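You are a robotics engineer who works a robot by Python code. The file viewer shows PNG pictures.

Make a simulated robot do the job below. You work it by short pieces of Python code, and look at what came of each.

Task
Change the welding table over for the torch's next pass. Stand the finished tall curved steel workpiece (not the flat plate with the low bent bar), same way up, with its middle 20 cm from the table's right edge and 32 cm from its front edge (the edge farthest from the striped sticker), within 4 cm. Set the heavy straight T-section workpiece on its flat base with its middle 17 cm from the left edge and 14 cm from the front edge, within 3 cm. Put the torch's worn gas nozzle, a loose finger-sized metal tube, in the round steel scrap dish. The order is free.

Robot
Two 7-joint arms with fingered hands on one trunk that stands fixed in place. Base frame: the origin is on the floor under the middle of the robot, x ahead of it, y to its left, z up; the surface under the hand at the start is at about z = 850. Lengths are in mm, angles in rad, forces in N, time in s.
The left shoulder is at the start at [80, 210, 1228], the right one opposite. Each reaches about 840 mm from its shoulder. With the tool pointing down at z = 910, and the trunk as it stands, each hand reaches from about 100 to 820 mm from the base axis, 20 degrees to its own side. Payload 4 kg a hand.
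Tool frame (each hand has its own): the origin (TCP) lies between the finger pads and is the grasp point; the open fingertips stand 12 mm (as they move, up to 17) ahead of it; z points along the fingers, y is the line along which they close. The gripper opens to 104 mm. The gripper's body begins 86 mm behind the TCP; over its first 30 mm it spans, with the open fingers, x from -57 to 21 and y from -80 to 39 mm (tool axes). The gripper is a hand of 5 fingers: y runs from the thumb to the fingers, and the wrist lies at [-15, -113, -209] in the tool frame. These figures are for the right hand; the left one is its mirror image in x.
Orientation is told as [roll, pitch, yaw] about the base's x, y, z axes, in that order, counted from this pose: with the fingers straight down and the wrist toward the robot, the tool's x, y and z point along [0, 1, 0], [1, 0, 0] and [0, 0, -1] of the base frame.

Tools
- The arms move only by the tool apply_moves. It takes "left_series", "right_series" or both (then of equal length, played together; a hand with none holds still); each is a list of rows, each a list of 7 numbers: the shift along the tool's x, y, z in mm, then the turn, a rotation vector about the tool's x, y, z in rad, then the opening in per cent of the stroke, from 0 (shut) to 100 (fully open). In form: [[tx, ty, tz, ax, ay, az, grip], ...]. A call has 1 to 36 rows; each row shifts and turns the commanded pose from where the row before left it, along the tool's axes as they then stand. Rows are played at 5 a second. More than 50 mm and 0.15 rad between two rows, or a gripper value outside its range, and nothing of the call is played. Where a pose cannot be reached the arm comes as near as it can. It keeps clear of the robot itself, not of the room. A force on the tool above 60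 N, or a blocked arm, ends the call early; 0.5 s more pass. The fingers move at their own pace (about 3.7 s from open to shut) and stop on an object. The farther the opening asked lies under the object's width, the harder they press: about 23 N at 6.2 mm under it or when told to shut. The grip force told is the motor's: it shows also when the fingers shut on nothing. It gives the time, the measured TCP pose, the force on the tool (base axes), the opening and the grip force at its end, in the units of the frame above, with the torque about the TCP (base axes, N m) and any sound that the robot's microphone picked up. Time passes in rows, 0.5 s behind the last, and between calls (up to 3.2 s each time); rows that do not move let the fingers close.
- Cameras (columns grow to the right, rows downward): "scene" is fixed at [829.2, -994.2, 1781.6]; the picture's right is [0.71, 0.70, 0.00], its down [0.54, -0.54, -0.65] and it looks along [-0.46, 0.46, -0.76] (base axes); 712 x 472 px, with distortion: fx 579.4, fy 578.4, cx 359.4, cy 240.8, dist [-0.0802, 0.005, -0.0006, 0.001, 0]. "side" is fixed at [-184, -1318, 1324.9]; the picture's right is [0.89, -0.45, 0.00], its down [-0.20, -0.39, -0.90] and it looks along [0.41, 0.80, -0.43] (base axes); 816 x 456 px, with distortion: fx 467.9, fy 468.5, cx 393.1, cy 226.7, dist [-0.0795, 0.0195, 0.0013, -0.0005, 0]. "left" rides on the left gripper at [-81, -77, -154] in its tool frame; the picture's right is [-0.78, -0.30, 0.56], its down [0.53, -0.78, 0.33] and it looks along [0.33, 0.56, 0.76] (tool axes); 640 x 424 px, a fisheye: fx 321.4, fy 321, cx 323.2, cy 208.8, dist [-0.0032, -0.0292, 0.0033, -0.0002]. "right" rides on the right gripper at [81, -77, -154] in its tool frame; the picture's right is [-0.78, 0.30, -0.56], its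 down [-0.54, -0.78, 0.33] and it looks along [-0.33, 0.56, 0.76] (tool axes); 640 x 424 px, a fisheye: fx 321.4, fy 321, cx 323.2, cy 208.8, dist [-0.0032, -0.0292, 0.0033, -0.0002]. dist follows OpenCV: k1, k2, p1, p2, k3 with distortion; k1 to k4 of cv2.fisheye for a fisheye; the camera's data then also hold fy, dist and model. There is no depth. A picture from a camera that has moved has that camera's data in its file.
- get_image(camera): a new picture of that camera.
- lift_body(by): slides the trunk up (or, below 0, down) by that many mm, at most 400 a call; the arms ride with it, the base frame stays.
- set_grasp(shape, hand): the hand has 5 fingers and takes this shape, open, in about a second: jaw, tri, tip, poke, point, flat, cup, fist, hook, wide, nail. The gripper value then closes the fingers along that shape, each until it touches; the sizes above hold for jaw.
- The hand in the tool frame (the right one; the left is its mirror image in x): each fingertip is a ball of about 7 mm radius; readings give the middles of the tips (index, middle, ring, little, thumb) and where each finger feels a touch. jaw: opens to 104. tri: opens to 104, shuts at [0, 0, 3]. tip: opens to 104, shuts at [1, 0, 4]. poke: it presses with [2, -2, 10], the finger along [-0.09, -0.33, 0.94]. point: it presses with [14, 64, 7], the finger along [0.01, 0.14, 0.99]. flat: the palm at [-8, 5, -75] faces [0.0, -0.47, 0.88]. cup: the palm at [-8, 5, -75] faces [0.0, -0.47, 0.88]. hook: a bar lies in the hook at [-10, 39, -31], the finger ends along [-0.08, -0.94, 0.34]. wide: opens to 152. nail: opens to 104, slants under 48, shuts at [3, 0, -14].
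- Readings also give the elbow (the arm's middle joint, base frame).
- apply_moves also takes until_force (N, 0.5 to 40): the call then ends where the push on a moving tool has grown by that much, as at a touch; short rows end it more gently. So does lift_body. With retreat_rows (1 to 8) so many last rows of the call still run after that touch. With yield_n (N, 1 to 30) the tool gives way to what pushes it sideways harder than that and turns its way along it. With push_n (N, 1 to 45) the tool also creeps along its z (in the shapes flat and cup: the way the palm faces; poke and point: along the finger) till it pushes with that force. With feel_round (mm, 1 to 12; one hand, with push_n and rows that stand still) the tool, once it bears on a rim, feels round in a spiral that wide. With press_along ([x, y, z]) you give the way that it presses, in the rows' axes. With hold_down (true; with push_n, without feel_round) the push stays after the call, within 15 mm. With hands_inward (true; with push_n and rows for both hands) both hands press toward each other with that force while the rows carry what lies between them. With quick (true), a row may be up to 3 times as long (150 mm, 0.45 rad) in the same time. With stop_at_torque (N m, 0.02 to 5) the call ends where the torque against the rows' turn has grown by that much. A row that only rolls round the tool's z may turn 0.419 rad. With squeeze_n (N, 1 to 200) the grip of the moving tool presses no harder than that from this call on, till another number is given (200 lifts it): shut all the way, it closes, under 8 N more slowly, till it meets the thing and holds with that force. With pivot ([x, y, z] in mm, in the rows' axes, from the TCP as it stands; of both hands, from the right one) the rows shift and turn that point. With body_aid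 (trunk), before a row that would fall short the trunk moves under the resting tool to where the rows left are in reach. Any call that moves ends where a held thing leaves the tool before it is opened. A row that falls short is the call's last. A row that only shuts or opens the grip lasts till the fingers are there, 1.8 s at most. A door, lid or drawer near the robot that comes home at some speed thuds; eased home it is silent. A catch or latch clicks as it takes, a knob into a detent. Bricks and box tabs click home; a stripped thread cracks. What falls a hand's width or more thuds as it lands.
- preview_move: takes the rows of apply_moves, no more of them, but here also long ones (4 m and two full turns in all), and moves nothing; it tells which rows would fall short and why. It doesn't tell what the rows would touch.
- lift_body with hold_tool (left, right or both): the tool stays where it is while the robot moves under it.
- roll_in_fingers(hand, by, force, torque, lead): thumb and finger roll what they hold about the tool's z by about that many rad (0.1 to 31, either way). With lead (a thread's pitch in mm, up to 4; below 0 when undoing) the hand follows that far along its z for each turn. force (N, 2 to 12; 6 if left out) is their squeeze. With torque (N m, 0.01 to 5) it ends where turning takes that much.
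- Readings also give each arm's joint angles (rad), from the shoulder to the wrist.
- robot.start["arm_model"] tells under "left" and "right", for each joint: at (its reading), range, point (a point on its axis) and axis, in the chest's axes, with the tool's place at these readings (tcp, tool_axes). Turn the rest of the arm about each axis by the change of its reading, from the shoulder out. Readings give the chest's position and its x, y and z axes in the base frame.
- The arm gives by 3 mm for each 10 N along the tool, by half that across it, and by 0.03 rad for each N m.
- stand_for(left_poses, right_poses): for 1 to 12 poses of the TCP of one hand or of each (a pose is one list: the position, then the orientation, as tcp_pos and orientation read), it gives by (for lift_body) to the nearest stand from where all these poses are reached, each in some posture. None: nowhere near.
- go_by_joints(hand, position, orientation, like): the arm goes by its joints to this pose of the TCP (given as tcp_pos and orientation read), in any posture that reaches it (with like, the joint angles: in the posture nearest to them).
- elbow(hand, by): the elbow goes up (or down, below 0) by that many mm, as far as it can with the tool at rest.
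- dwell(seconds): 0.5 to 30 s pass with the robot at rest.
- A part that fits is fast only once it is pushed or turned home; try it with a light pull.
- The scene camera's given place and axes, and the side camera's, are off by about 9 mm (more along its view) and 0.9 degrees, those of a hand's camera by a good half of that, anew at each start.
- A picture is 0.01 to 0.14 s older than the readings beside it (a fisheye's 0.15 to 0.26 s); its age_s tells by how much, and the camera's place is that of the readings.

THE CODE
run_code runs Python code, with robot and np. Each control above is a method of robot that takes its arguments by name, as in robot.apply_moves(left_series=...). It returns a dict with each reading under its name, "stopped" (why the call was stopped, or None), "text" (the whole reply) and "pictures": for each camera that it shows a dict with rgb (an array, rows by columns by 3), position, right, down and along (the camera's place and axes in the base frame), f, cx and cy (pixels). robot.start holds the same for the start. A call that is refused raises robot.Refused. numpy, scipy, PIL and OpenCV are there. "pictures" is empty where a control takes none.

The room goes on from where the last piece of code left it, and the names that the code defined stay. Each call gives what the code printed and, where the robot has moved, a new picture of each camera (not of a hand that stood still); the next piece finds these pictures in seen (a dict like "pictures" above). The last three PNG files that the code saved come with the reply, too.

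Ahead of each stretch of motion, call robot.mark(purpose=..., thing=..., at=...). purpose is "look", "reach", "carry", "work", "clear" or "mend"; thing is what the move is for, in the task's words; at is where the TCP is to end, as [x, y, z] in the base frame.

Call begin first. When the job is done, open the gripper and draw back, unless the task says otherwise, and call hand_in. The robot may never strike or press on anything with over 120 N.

Request:
begin()

```text
The code runs in /workdir/runs/start0.
time: 0.0
left_tcp_pos: [487.3, -83.2, 1139.6]
left_orientation: [0.001, 0.002, 0.0]
left_wrist_force: [-0.2, -0.4, -0.1]
left_torque: [0.01, 0.0, -0.04]
left_gripper_width: 103.7
left_grip_force: 0.1
left_shape: jaw
left_fingertips: [[-5.6, 58.1, 2.9], [11.3, 59.0, 4.2], [27.7, 60.5, 0.0], [43.8, 56.9, -19.5], [-0.3, -59.4, 1.9]]
left_joint angles: [-0.99, 1.169, 0.33, 1.461, -0.796, -1.918, 0.23]
left_elbow: [221.5, -18.6, 1092.4]
right_tcp_pos: [323.4, -441.0, 1162.0]
right_orientation: [0.002, 0.002, 0.0]
right_wrist_force: [-0.1, -0.2, 0.4]
right_torque: [-0.04, -0.03, 0.02]
right_gripper_width: 103.5
right_grip_force: 0.1
right_shape: jaw
right_fingertips: [[6.5, 57.3, 2.7], [-10.4, 59.1, 3.6], [-27.4, 58.8, 0.0], [-43.3, 57.4, -19.1], [0.3, -59.1, 1.2]]
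right_joint angles: [1.564, 1.21, -0.517, 1.923, 1.407, -2.012, 0.042]
right_elbow: [72.7, -485.3, 1105.1]
trunk travel left (down, up): [-603.0, 237.0]
chest position: [2.6, -2.7, 1227.5]
chest axes: [[1.0, 0.0002, -0.0018], [-0.0002, 1.0, 0.0021], [0.0018, -0.0021, 1.0]]
at 0 s; pictures: scene, right, left, side
```

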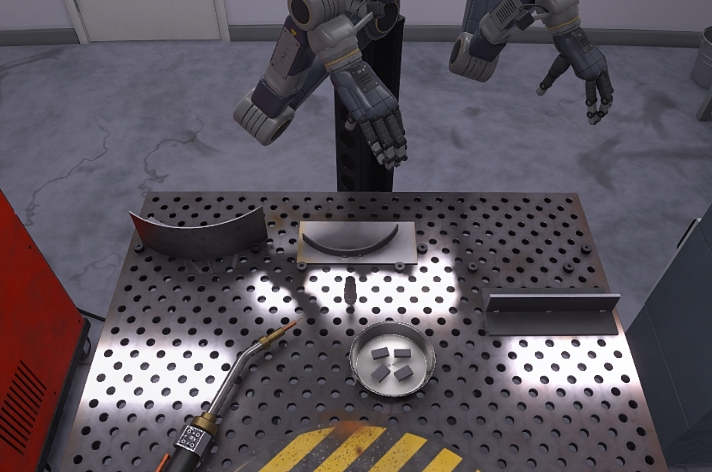

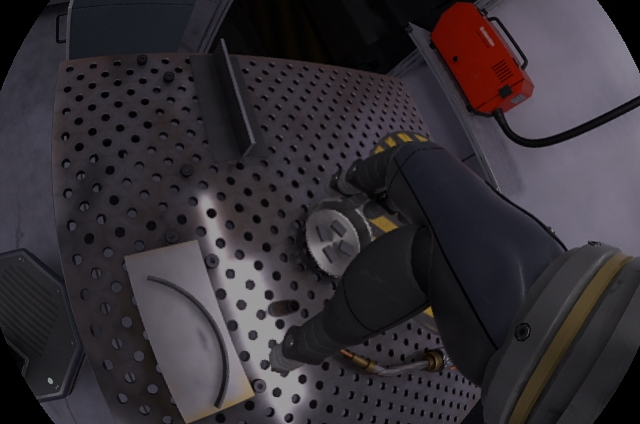

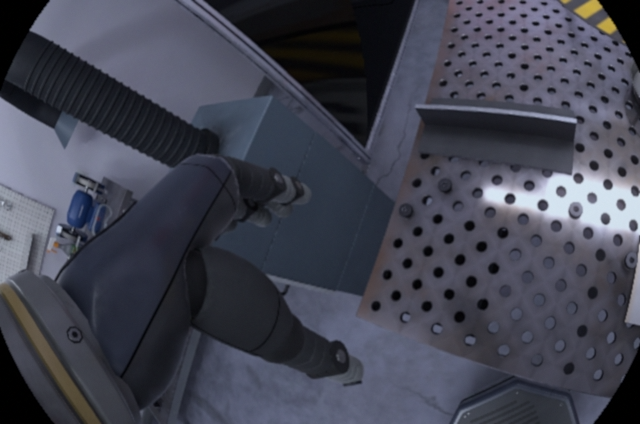

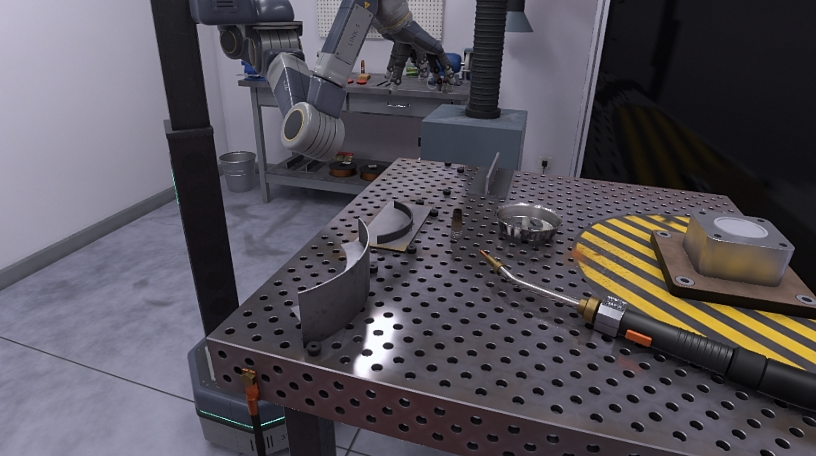

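```python
import numpy as np, cv2, json
from PIL import Image
S=robot.start
print([k for k in S])
print(S['arm_model'])
for c,p in S['pictures'].items():
    print(c,{k:(v if k!='rgb' else v.shape) for k,v in p.items()})
    Image.fromarray(p['rgb']).save(f'{c}0.png')
def up(img,box,s,name):
    x0,y0,x1,y1=box
    im=cv2.resize(img[y0:y1,x0:x1],None,fx=s,fy=s,interpolation=cv2.INTER_CUBIC)
    Image.fromarray(im).save(name)
up(S['pictures']['scene']['rgb'],(0,150,712,472),2.5,'a.png')
up(S['pictures']['side']['rgb'],(150,120,816,456),2.5,'b.png')
up(S['pictures']['right']['rgb'],(0,0,640,424),2.5,'c.png')
```

```text
['stopped', 'text', 'time', 'left_tcp_pos', 'left_orientation', 'left_wrist_force', 'left_torque', 'left_gripper_width', 'left_grip_force', 'left_shape', 'left_fingertips', 'left_joint angles', 'left_elbow', 'right_tcp_pos', 'right_orientation', 'right_wrist_force', 'right_torque', 'right_gripper_width', 'right_grip_force', 'right_shape', 'right_fingertips', 'right_joint angles', 'right_elbow', 'trunk travel left (down, up)', 'chest position', 'chest axes', 'pictures', 'arm_model']
{'left': {'at': [-0.9896, 1.16989, 0.32969, 1.46102, -0.79604, -1.91794, 0.23108], 'range': [[-1.8675, 1.8675], [-1.15192, 2.16421], [-2.56563, 2.56563], [0.03491, 2.56563], [-2.86234, 2.86234], [-2.00713, 2.00713], [-3.00197, 3.00197]], 'point': [[77.6, 212.7, 69.8], [77.8, 212.6, -0.2], [123.3, 143.2, -35.1], [220.2, -16.0, -134.0], [261.5, -21.3, -45.2], [368.4, -64.7, 123.0], [410.7, -64.9, 67.2]], 'axis': [[-0.0018, 0.0021, 1.0], [-0.8358, -0.549, -0.0004], [-0.5062, 0.7703, 0.3878], [-0.722, -0.6244, 0.298], [-0.5243, 0.2127, -0.8245], [-0.1824, -0.9739, -0.1352], [-0.6038, 0.0024, 0.7971]], 'slides': [False, False, False, False, False, False, False], 'tcp': [482.4, -80.4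, -85.9], 'tool_axes': [[-0.0002, 1.0, -0.0031], [1.0, 0.0002, 0.0025], [0.0025, -0.0031, -1.0]]}, 'right': {'at': [1.56451, 1.21039, -0.51732, 1.92388, 1.40726, -2.01254, 0.04206], 'range': [[-1.8675, 1.8675], [-1.15192, 2.16421], [-2.56563, 2.56563], [0.03491, 2.56563], [-2.86234, 2.86234], [-2.00713, 2.00713], [-3.00197, 3.00197]], 'point': [[77.6, -207.3, 70.7], [77.8, -207.4, 0.7], [78.3, -291.7, -30.9], [69.8, -482.3, -120.8], [110.7, -458.8, -34.9], [204.9, -450.4, 145.9], [247.2, -450.6, 90.0]], 'axis': [[0.0018, -0.0021, -1.0], [-1.0, -0.0063, -0.0018], [0.0066, -0.9365, -0.3507], [-0.8688, -0.179, 0.4616], [0.4622, 0.0408, 0.8858], [0.0336, -0.999, 0.0285], [0.6035, -0.0024, -0.7974]], 'slides': [False, False, False, False, False, False, False], 'tcp': [318.9, -436.1, -63.2], 'tool_axes': [[0.0, 1.0, -0.0031], [1.0, 0.0, 0.0021], [0.0021, -0.0031, -1.0]]}}
scene {'position': array([ 829.2, -994.2, 1781.6]), 'right': array([0.7099, 0.7043, 0.    ]), 'down': array([ 0.5369, -0.5411, -0.6473]), 'along': array([-0.4559,  0.4595, -0.7622]), 'f': 579.4, 'cx': 359.4, 'cy': 240.8, 'fy': 578.4, 'dist': array([-0.0802,  0.005 , -0.0006,  0.001 ,  0.    ]), 'model': 'radial', 'age_s': 0.063, 'rgb': (472, 712, 3)}
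right {'position': array([ 245.5, -359.8, 1315.9]), 'right': array([ 0.2963, -0.7768,  0.5557]), 'down': array([-0.7778, -0.5339, -0.3316]), 'along': array([ 0.5543, -0.334 , -0.7624]), 'f': 321.4, 'cx': 323.2, 'cy': 208.8, 'fy': 321.0, 'dist': array([-0.0032, -0.0292,  0.0033, -0.0002]), 'model': 'fisheye', 'age_s': 0.176, 'rgb': (424, 640, 3)}
left {'position': array([ 410.1, -167.4, 1292.1]), 'right': array([-0.2956, -0.7761, -0.557 ]), 'down': array([-0.7779,  0.5341, -0.3312]), 'along': array([ 0.5546,  0.3354, -0.7615]), 'f': 321.4, 'cx': 323.2, 'cy': 208.8, 'fy': 321.0, 'dist': array([-0.0032, -0.0292,  0.0033, -0.0002]), 'model': 'fisheye', 'age_s': 0.215, 'rgb': (424, 640, 3)}
side {'position': array([ -184. , -1318. ,  1324.9]), 'right': array([ 0.8916, -0.4529,  0.    ]), 'down': array([-0.1957, -0.3852, -0.9019]), 'along': array([ 0.4084,  0.8041, -0.432 ]), 'f': 467.9, 'cx': 393.1, 'cy': 226.7, 'fy': 468.5, 'dist': array([-0.0795,  0.0195,  0.0013, -0.0005,  0.    ]), 'model': 'radial', 'age_s': 0.101, 'rgb': (456, 816, 3)}
at 0 s; pictures: a.png, b.png, c.png
```

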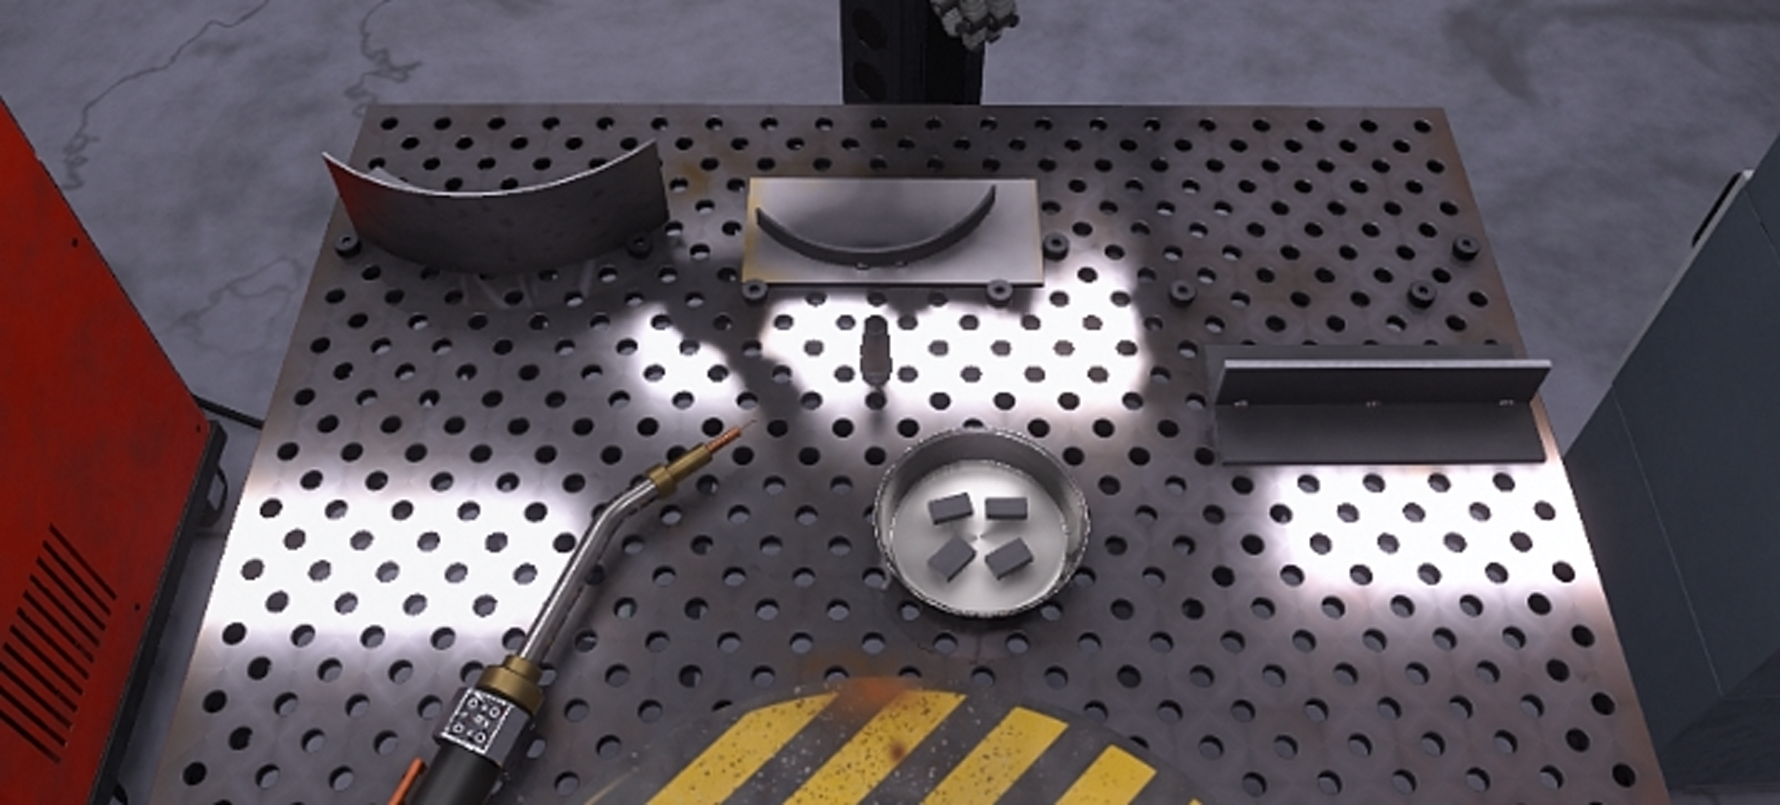

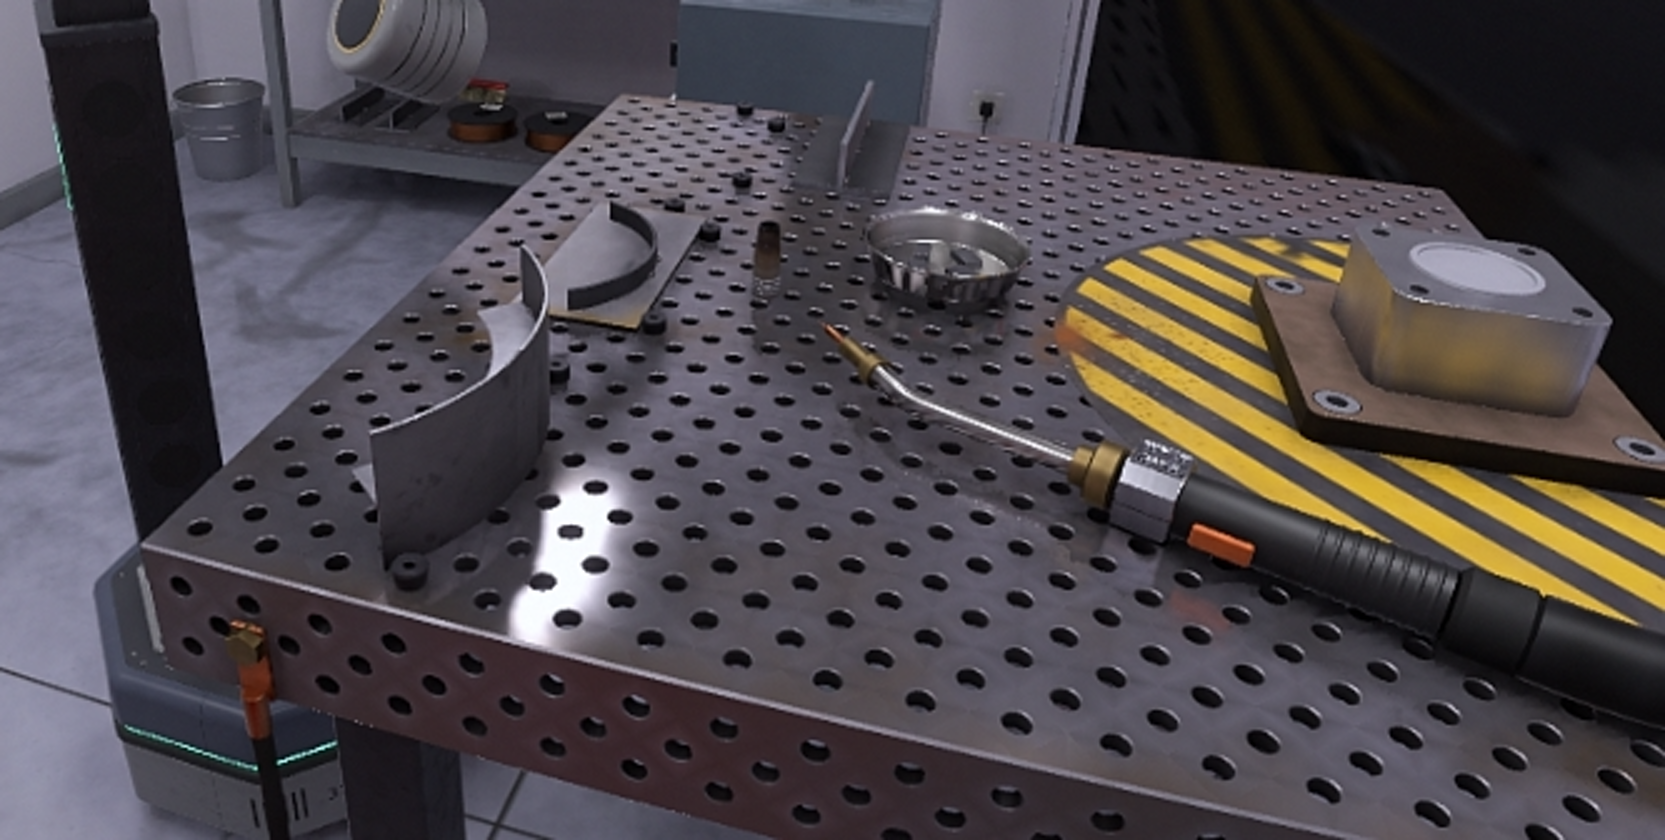

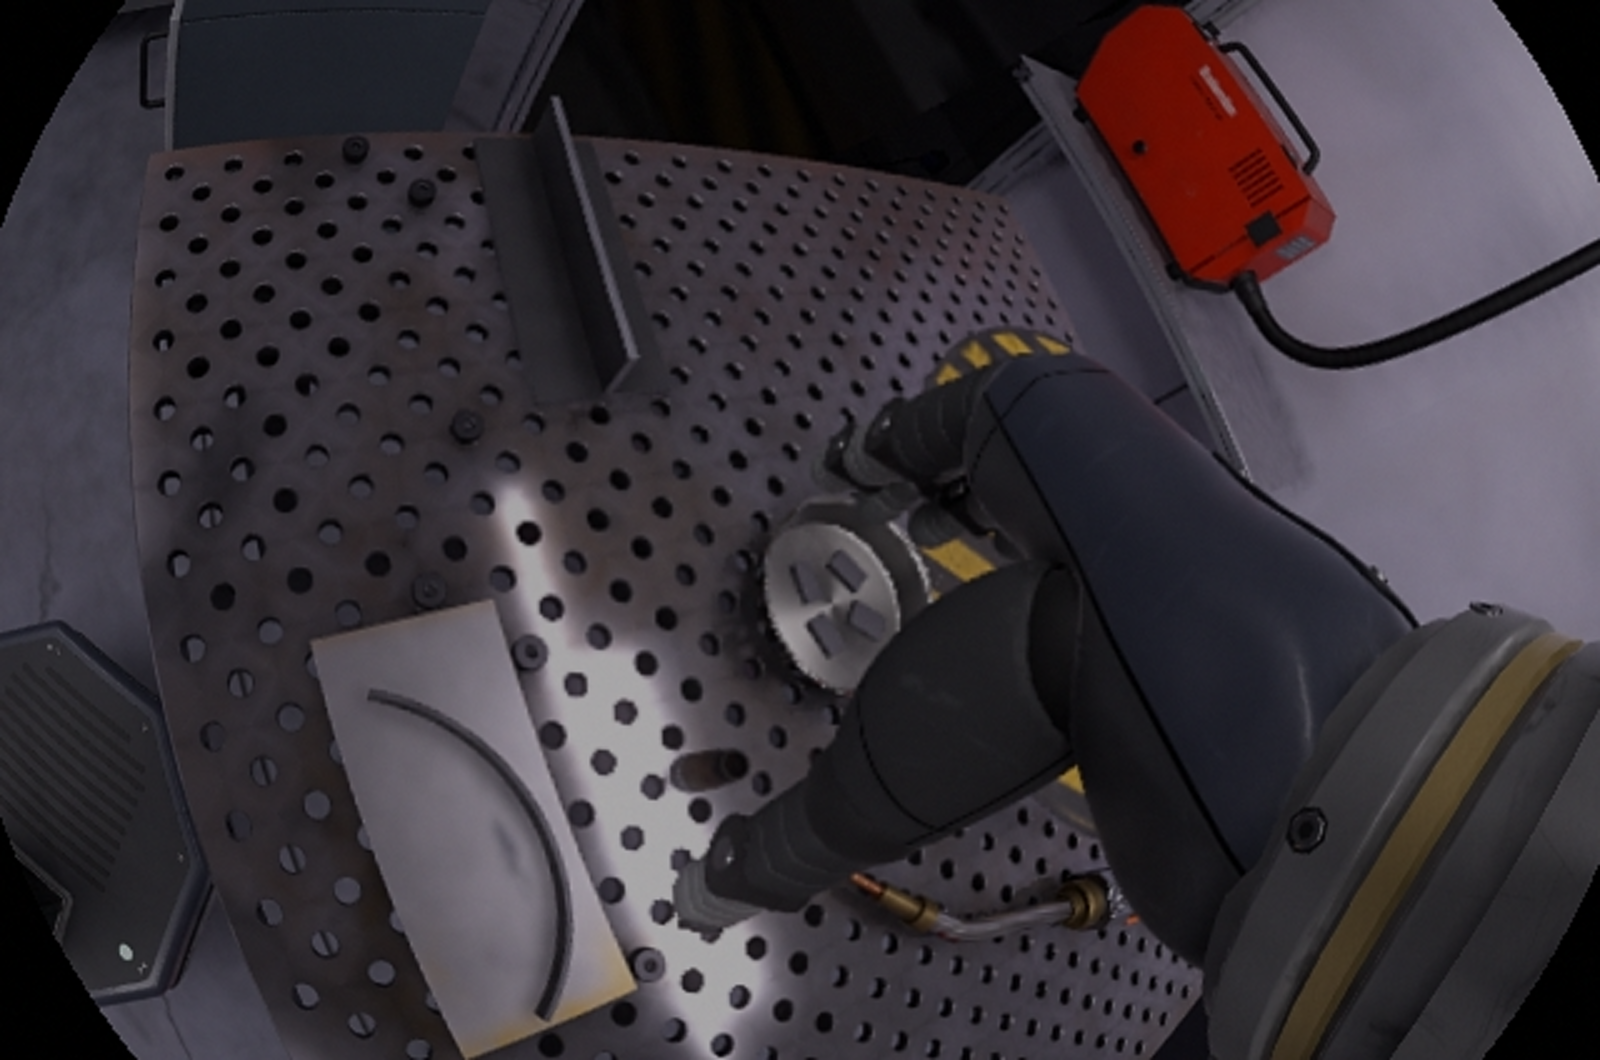

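```python
from scipy.spatial.transform import Rotation as Rot
from scipy.optimize import least_squares
np.set_printoptions(precision=2,suppress=True,linewidth=160)
def camR(p):
    R=np.array([p['right'],p['down'],p['along']],float)
    u,s,vt=np.linalg.svd(R); return u@vt
def proj(p,P):
    P=np.atleast_2d(np.array(P,float))
    Q=(P-p['position'])@camR(p).T
    d=p['dist']
    if p['model']=='fisheye':
        r=np.hypot(Q[:,0],Q[:,1])+1e-12; th=np.arctan2(r,Q[:,2])
        td=th*(1+d[0]*th**2+d[1]*th**4+d[2]*th**6+d[3]*th**8)
        x=Q[:,0]/r*td; y=Q[:,1]/r*td
    else:
        a=Q[:,0]/Q[:,2]; b=Q[:,1]/Q[:,2]; r2=a*a+b*b
        k=1+d[0]*r2+d[1]*r2**2+d[4]*r2**3
        x=a*k+2*d[2]*a*b+d[3]*(r2+2*a*a); y=b*k+d[2]*(r2+2*b*b)+2*d[3]*a*b
    return np.c_[p['f']*x+p['cx'],p['fy']*y+p['cy']]
def ray(p,uv):
    uv=np.array(uv,float).reshape(-1,1,2)
    K=np.array([[p['f'],0,p['cx']],[0,p['fy'],p['cy']],[0,0,1]])
    if p['model']=='fisheye': n=cv2.fisheye.undistortPoints(uv,K,np.array(p['dist'],float))
    else: n=cv2.undistortPointsIter(uv,K,np.array(p['dist'],float),None,None,(3,50,1e-9))
    n=n.reshape(-1,2); D=np.c_[n,np.ones(len(n))]@camR(p)
    return D/np.linalg.norm(D,axis=1,keepdims=True)
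def onz(p,uv,z):
    D=ray(p,uv); t=(z-p['position'][2])/D[:,2]
    return p['position']+D*t[:,None]
def tri(obs):
    A=np.zeros((3,3));b=np.zeros(3)
    for p,uv in obs:
        d=ray(p,uv)[0];M=np.eye(3)-np.outer(d,d);A+=M;b+=M@p['position']
    X=np.linalg.solve(A,b)
    return X,[np.round(proj(p,X)[0]-uv,1) for p,uv in obs]
P0=S['pictures']
def A(x,y,x0=0,y0=0,s=2.5): return np.array([(x+.5)/s-.5+x0,(y+.5)/s-.5+y0])
print('FR',tri([(P0['scene'],A(369,103,0,150)),(P0['side'],A(143,543,150,120))]))
print('FL',tri([(P0['scene'],A(1442,108,0,150)),(P0['side'],A(620,94,150,120)),(P0['right'],A(151,155)),(P0['left'],np.array([357,315]))]))
print(onz(P0['scene'],[A(369,103,0,150),A(1442,108,0,150),A(155,800,0,150),A(1668,800,0,150)],850))
```

```text
FR (array([-181.73, -669.11,  853.  ]), [array([-0. , -1.1]), array([1.1, 1.2])])
FL (array([523.82,  30.87, 850.35]), [array([ 2.2, -2.3]), array([1.4, 1.3]), array([-0.9, -1.7]), array([4.8, 1.7])])
[[ -181.79  -669.99   850.  ]
 [  524.04    20.88   850.  ]
 [  272.82 -1120.21   850.  ]
 [  969.81  -428.23   850.  ]]
at 0 s; pictures: none, as the robot has not moved
```

```python
TO=np.array([-183,-672,850.]); TA=np.radians(-45.3)
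def Rz(a): return Rot.from_euler('z',a).as_matrix()
def T2B(P): return np.array(P,float)@Rz(TA).T+TO
def B2T(P): return (np.array(P,float)-TO)@Rz(TA)
def ortho(p,X0=-50,X1=600,Y0=-50,Y1=1050,s=1.5,z=0,grid=True,gain=1):
    # picture as seen from the front: up = +X, left = +Y
    ys=np.arange(Y1,Y0,-1/s); xs=np.arange(X1,X0,-1/s)
    YY,XX=np.meshgrid(ys,xs)
    P=T2B(np.c_[XX.ravel(),YY.ravel(),np.full(XX.size,z)])
    uv=proj(p,P).astype(np.float32)
    im=cv2.remap(p['rgb'],uv[:,0].reshape(XX.shape),uv[:,1].reshape(XX.shape),cv2.INTER_CUBIC)
    if gain!=1: im=(255*(im/255.)**(1/gain)).astype(np.uint8)
    if grid:
        st=100 if grid is True else grid
        for x in range(int(np.ceil(X0/st)*st),X1,st):
            r=int(round((X1-x)*s)); cv2.line(im,(0,r),(im.shape[1],r),(0,255,0),1); cv2.putText(im,str(x),(2,r-2),0,.5,(255,255,0),1)
        for y in range(int(np.ceil(Y0/st)*st),Y1,st):
            c=int(round((Y1-y)*s)); cv2.line(im,(c,0),(c,im.shape[0]),(0,255,0),1); cv2.putText(im,str(y),(c+2,12),0,.5,(255,255,0),1)
    return im
for c,n in (('scene','a'),('right','b'),('left','c')):
    Image.fromarray(ortho(P0[c],gain=1.4)).save(n+'.png')
```

```text
at 0 s; pictures: a.png, b.png, c.png
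```

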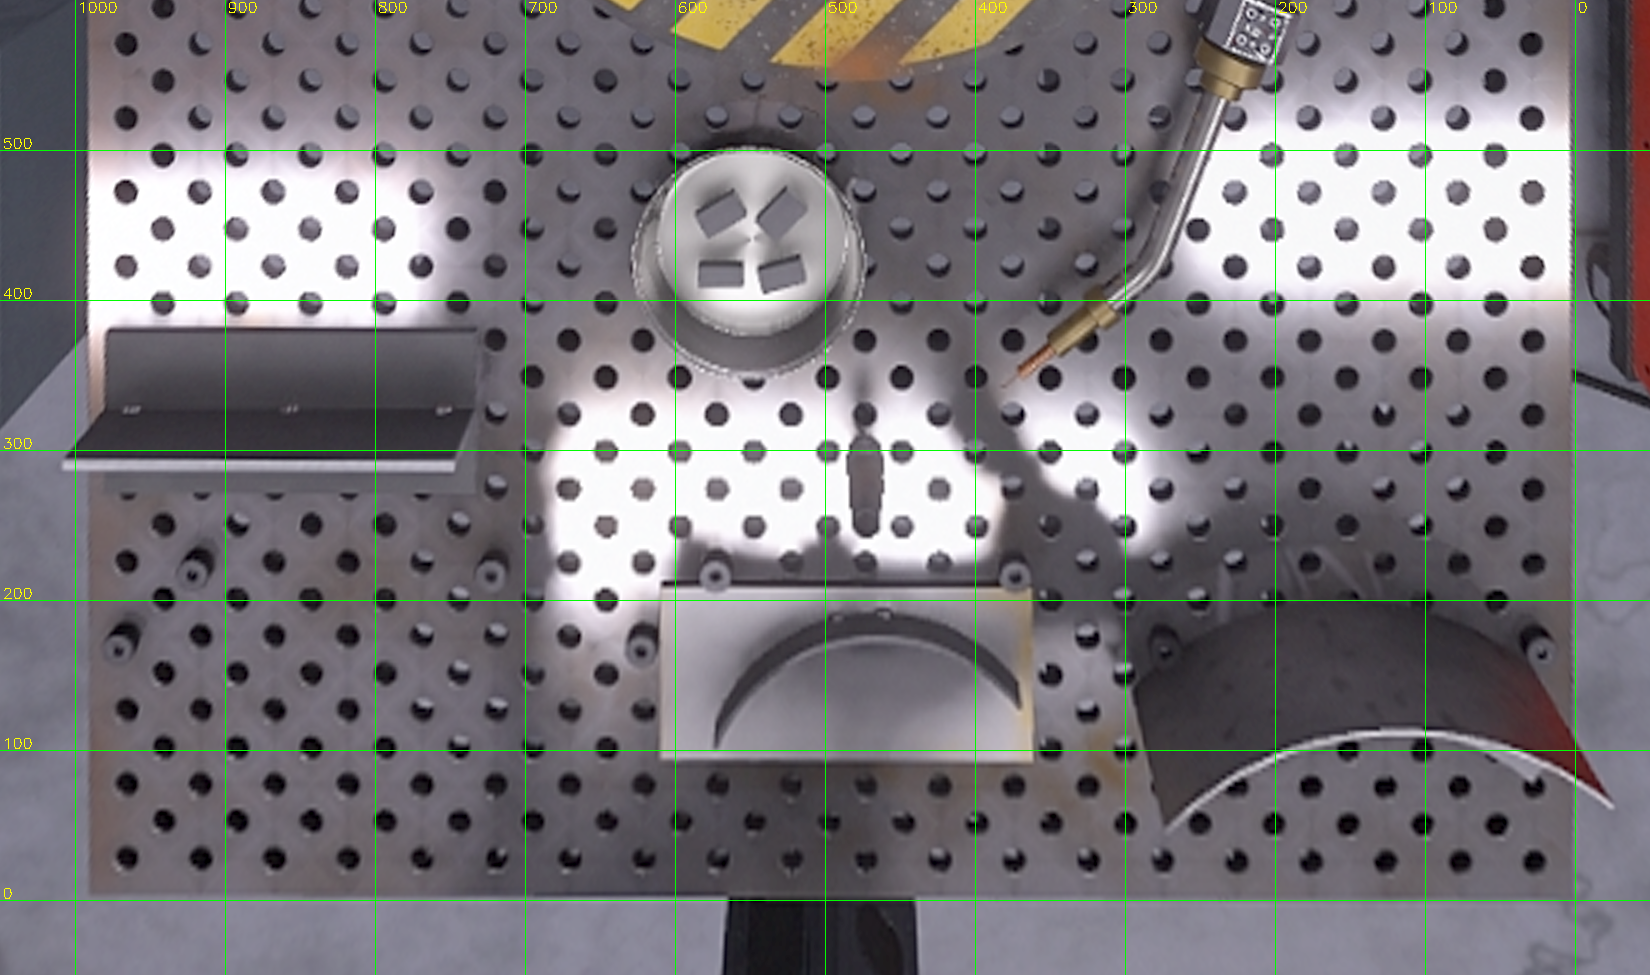

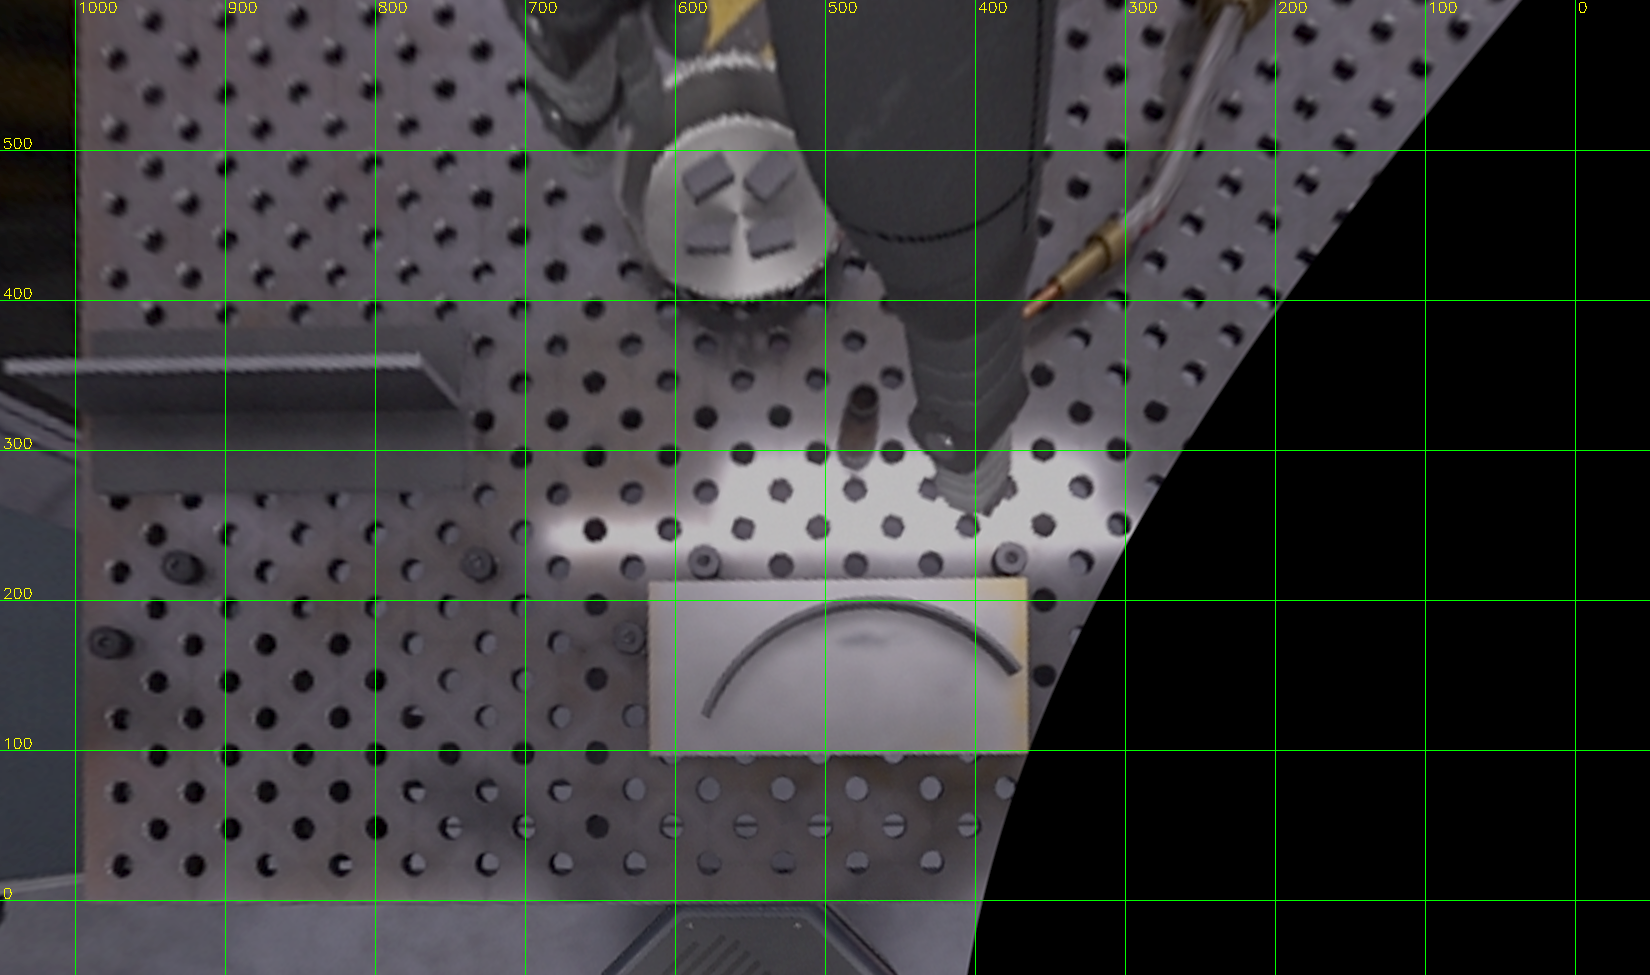

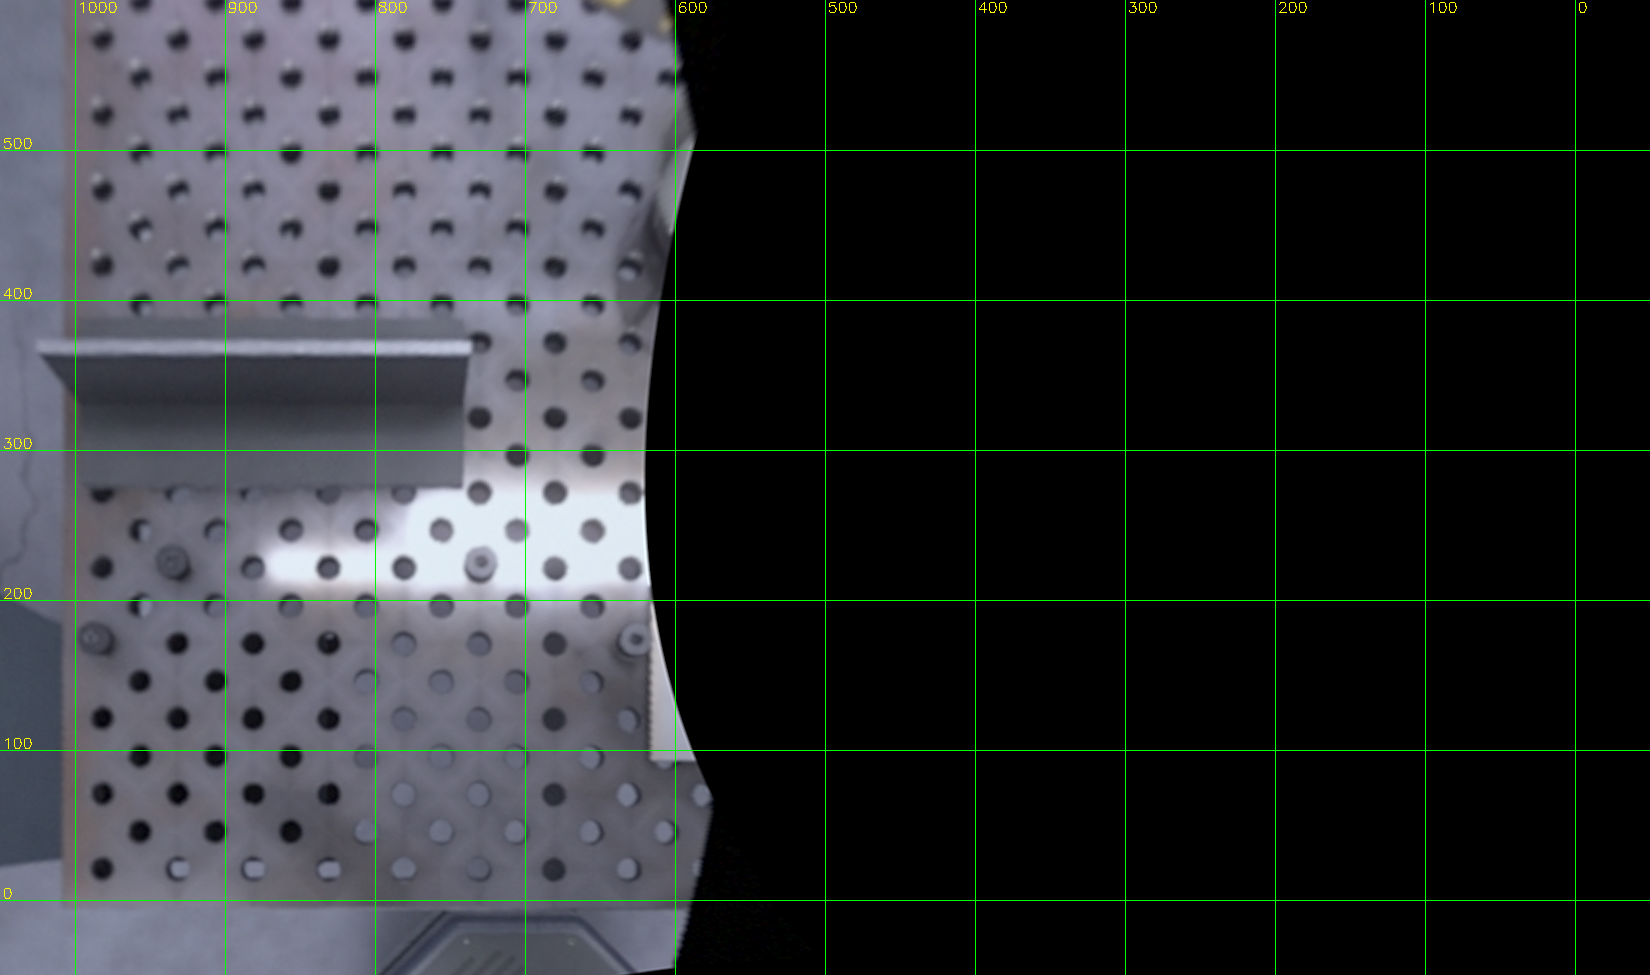

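```python
HO=np.array([(x,y,0) for x in range(25,1000,50) for y in range(25,1000,50)]+[(x,y,0) for x in range(50,1000,50) for y in range(50,1000,50)],float)
def holes(p,rad=11,thr=.72,X1=800):
    s=2;X0=-20;Y0=-20;Y1=1020
    g=cv2.cvtColor(ortho(p,X0,X1,Y0,Y1,s,grid=False),cv2.COLOR_RGB2GRAY).astype(np.float32)
    yy,xx=np.mgrid[-26:27,-26:27]; t=cv2.GaussianBlur((np.hypot(xx,yy)>16).astype(np.float32),(0,0),2)
    m=cv2.matchTemplate(g,t,cv2.TM_CCOEFF_NORMED); m=np.pad(m,26)
    out=[];uv=[]
    for h in HO:
        if h[0]>X1-30: continue
        r=int((X1-h[0])*s);c=int((Y1-h[1])*s);k=rad*s
        w=m[r-k:r+k+1,c-k:c+k+1]; i,j=np.unravel_index(w.argmax(),w.shape)
        if w.max()>thr and 0<i<2*k and 0<j<2*k and g[r-20:r+20,c-20:c+20].std()>4:
            q=proj(p,T2B([h[0]-(i-k)/s,h[1]-(j-k)/s,0]))[0]
            if 3<q[0]<p['rgb'].shape[1]-4 and 3<q[1]<p['rgb'].shape[0]-4:
                out.append(h);uv.append(q)
    return np.array(out),np.array(uv)
def adj(p,x):
    q=dict(p); R=camR(p)@Rot.from_rotvec(x[3:]).as_matrix().T
    q['position']=p['position']+x[:3]; q['right'],q['down'],q['along']=R; return q
def fitcam(p,its=3,rad=11,verbose=True,thr=.72):
    q=p
    for it in range(its):
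        H,uv=holes(q,rad if it==0 else 6,thr)
        f=lambda x: np.r_[(proj(adj(p,x),T2B(H))-uv).ravel(),x[:3]/20,x[3:]/.04]
        r=least_squares(f,np.zeros(6),loss='soft_l1',f_scale=.5,x_scale=[1,1,1,.002,.002,.002])
        q=adj(p,r.x)
    e=np.linalg.norm(proj(q,T2B(H))-uv,axis=1)
    if verbose: print(len(H),'holes; med err',np.median(e).round(2),r.x[:3],np.degrees(r.x[3:]))
    q['H']=H[e<1];q['uv']=uv[e<1]
    return q
C={c:fitcam(P0[c]) for c in P0}
Image.fromarray(ortho(C['side'],gain=1.4)).save('a.png')
```

```text
264 holes; med err 0.23 [ 1.19 -9.94 12.97] [ 0.19 -0.31 -0.16]
213 holes; med err 0.27 [-7.98 -7.76  2.49] [ 0.56 -0.72 -0.36]
139 holes; med err 0.25 [-1.17 -7.1  -2.27] [-0.02  0.01  0.07]
362 holes; med err 0.18 [-7.59  0.46 -2.63] [-0.31 -0.58 -0.29]
at 0 s; pictures: a.png
```

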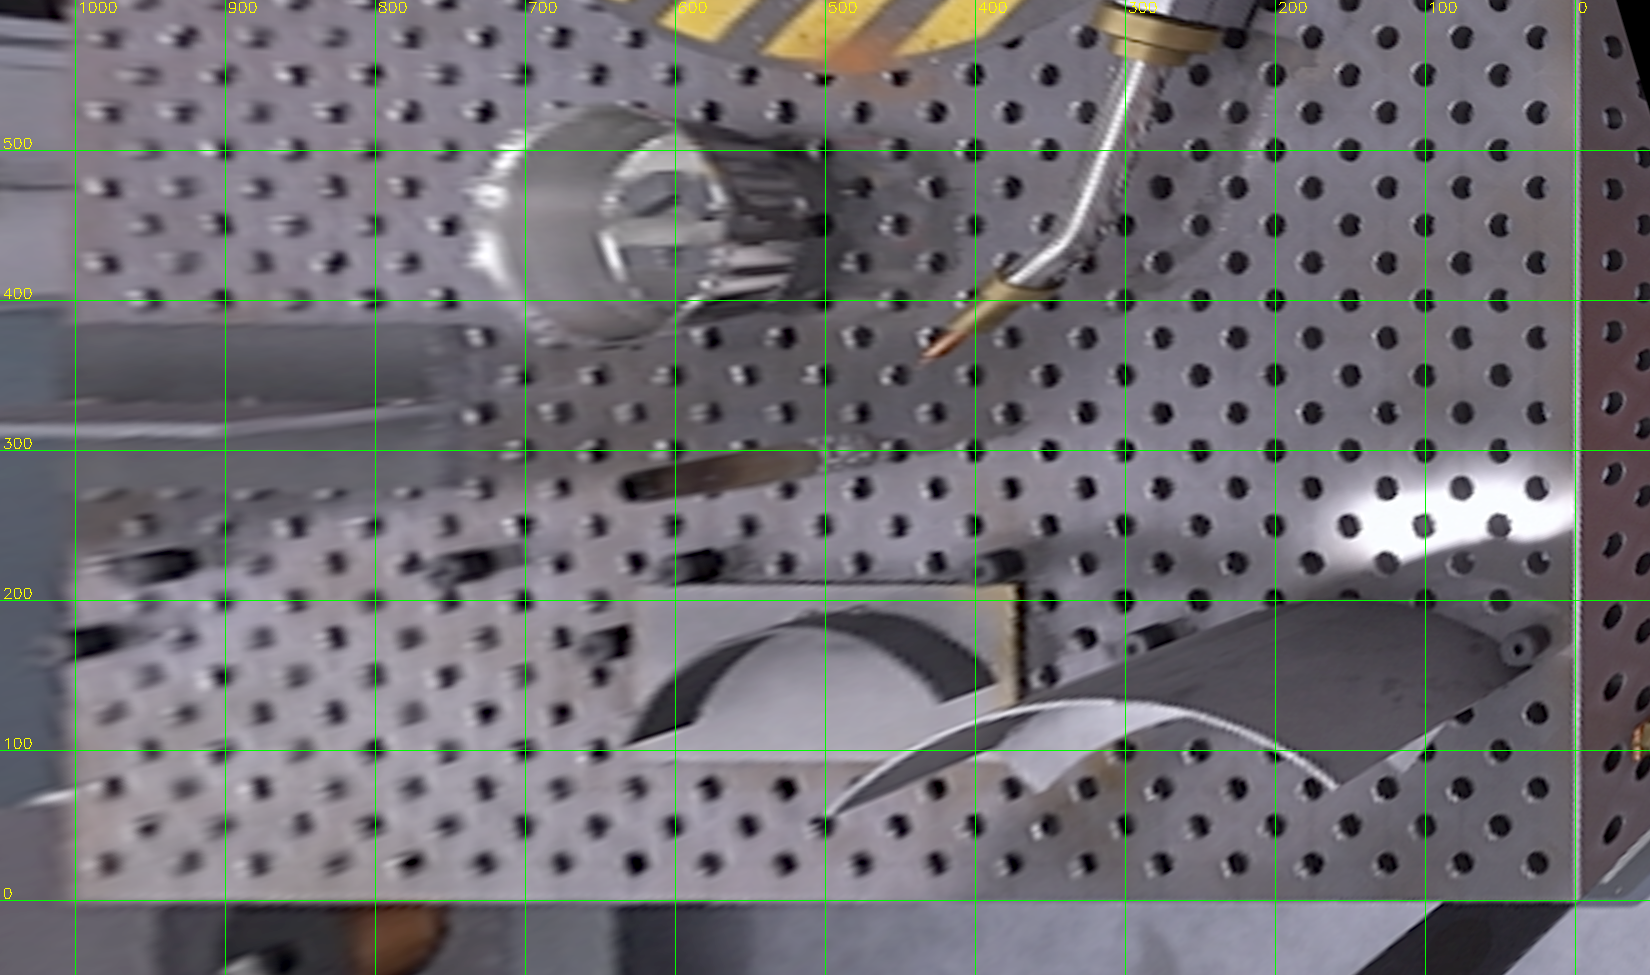

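```python
def inT(q): # camera pose in table frame
    return B2T(q['position']), camR(q)@Rz(TA)
CT={c:inT(C[c]) for c in C}
def resid(x):
    r=[]
    for c in CT:
        pos=Rz(x[3])@CT[c][0]+x[:3]; R=CT[c][1]@Rz(x[3]).T
        k=1 if c in('scene','side') else .55
        dp=camR(P0[c])@(pos-P0[c]['position'])
        r+=list(dp/(k*np.array([5,5,9])))+list(Rot.from_matrix(R.T@camR(P0[c])).as_rotvec()/(k*np.radians(.52)))
    return np.array(r)
r=least_squares(resid,np.r_[TO,TA]);print(r.x[:3],np.degrees(r.x[3]));print(r.fun.reshape(4,6))
TO=r.x[:3].copy();TA=r.x[3]
def fromT(p,ct):
    q=dict(p);q['position']=T2B(ct[0]);q['right'],q['down'],q['along']=ct[1]@Rz(TA).T;return q
C={c:fromT(C[c],CT[c]) for c in C}
def crop(p,box,s,gain=1.4,step=10):
    x0,y0,x1,y1=box
    im=cv2.resize(p['rgb'][y0:y1,x0:x1],None,fx=s,fy=s,interpolation=cv2.INTER_CUBIC)
    return (255*(im/255.)**(1/gain)).astype(np.uint8)
def sv(im,n): Image.fromarray(im).save(n+'.png')
sv(crop(P0['scene'],(120,190,290,280),9),'a')
sv(crop(P0['side'],(280,205,400,365),7),'b')
sv(crop(P0['scene'],(460,235,640,345),8),'c')
```

```text
[-177.19 -666.06  848.87] -45.13628596933367
[[ 0.97 -0.56 -1.46  0.37 -0.6   0.01]
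 [ 0.12  0.81 -0.51  1.96 -2.53 -0.7 ]
 [ 0.19 -0.4   0.92 -0.06  0.04  0.8 ]
 [-0.57  0.18  0.75 -0.6  -1.12 -0.23]]
at 0 s; pictures: a.png, b.png, c.png
```

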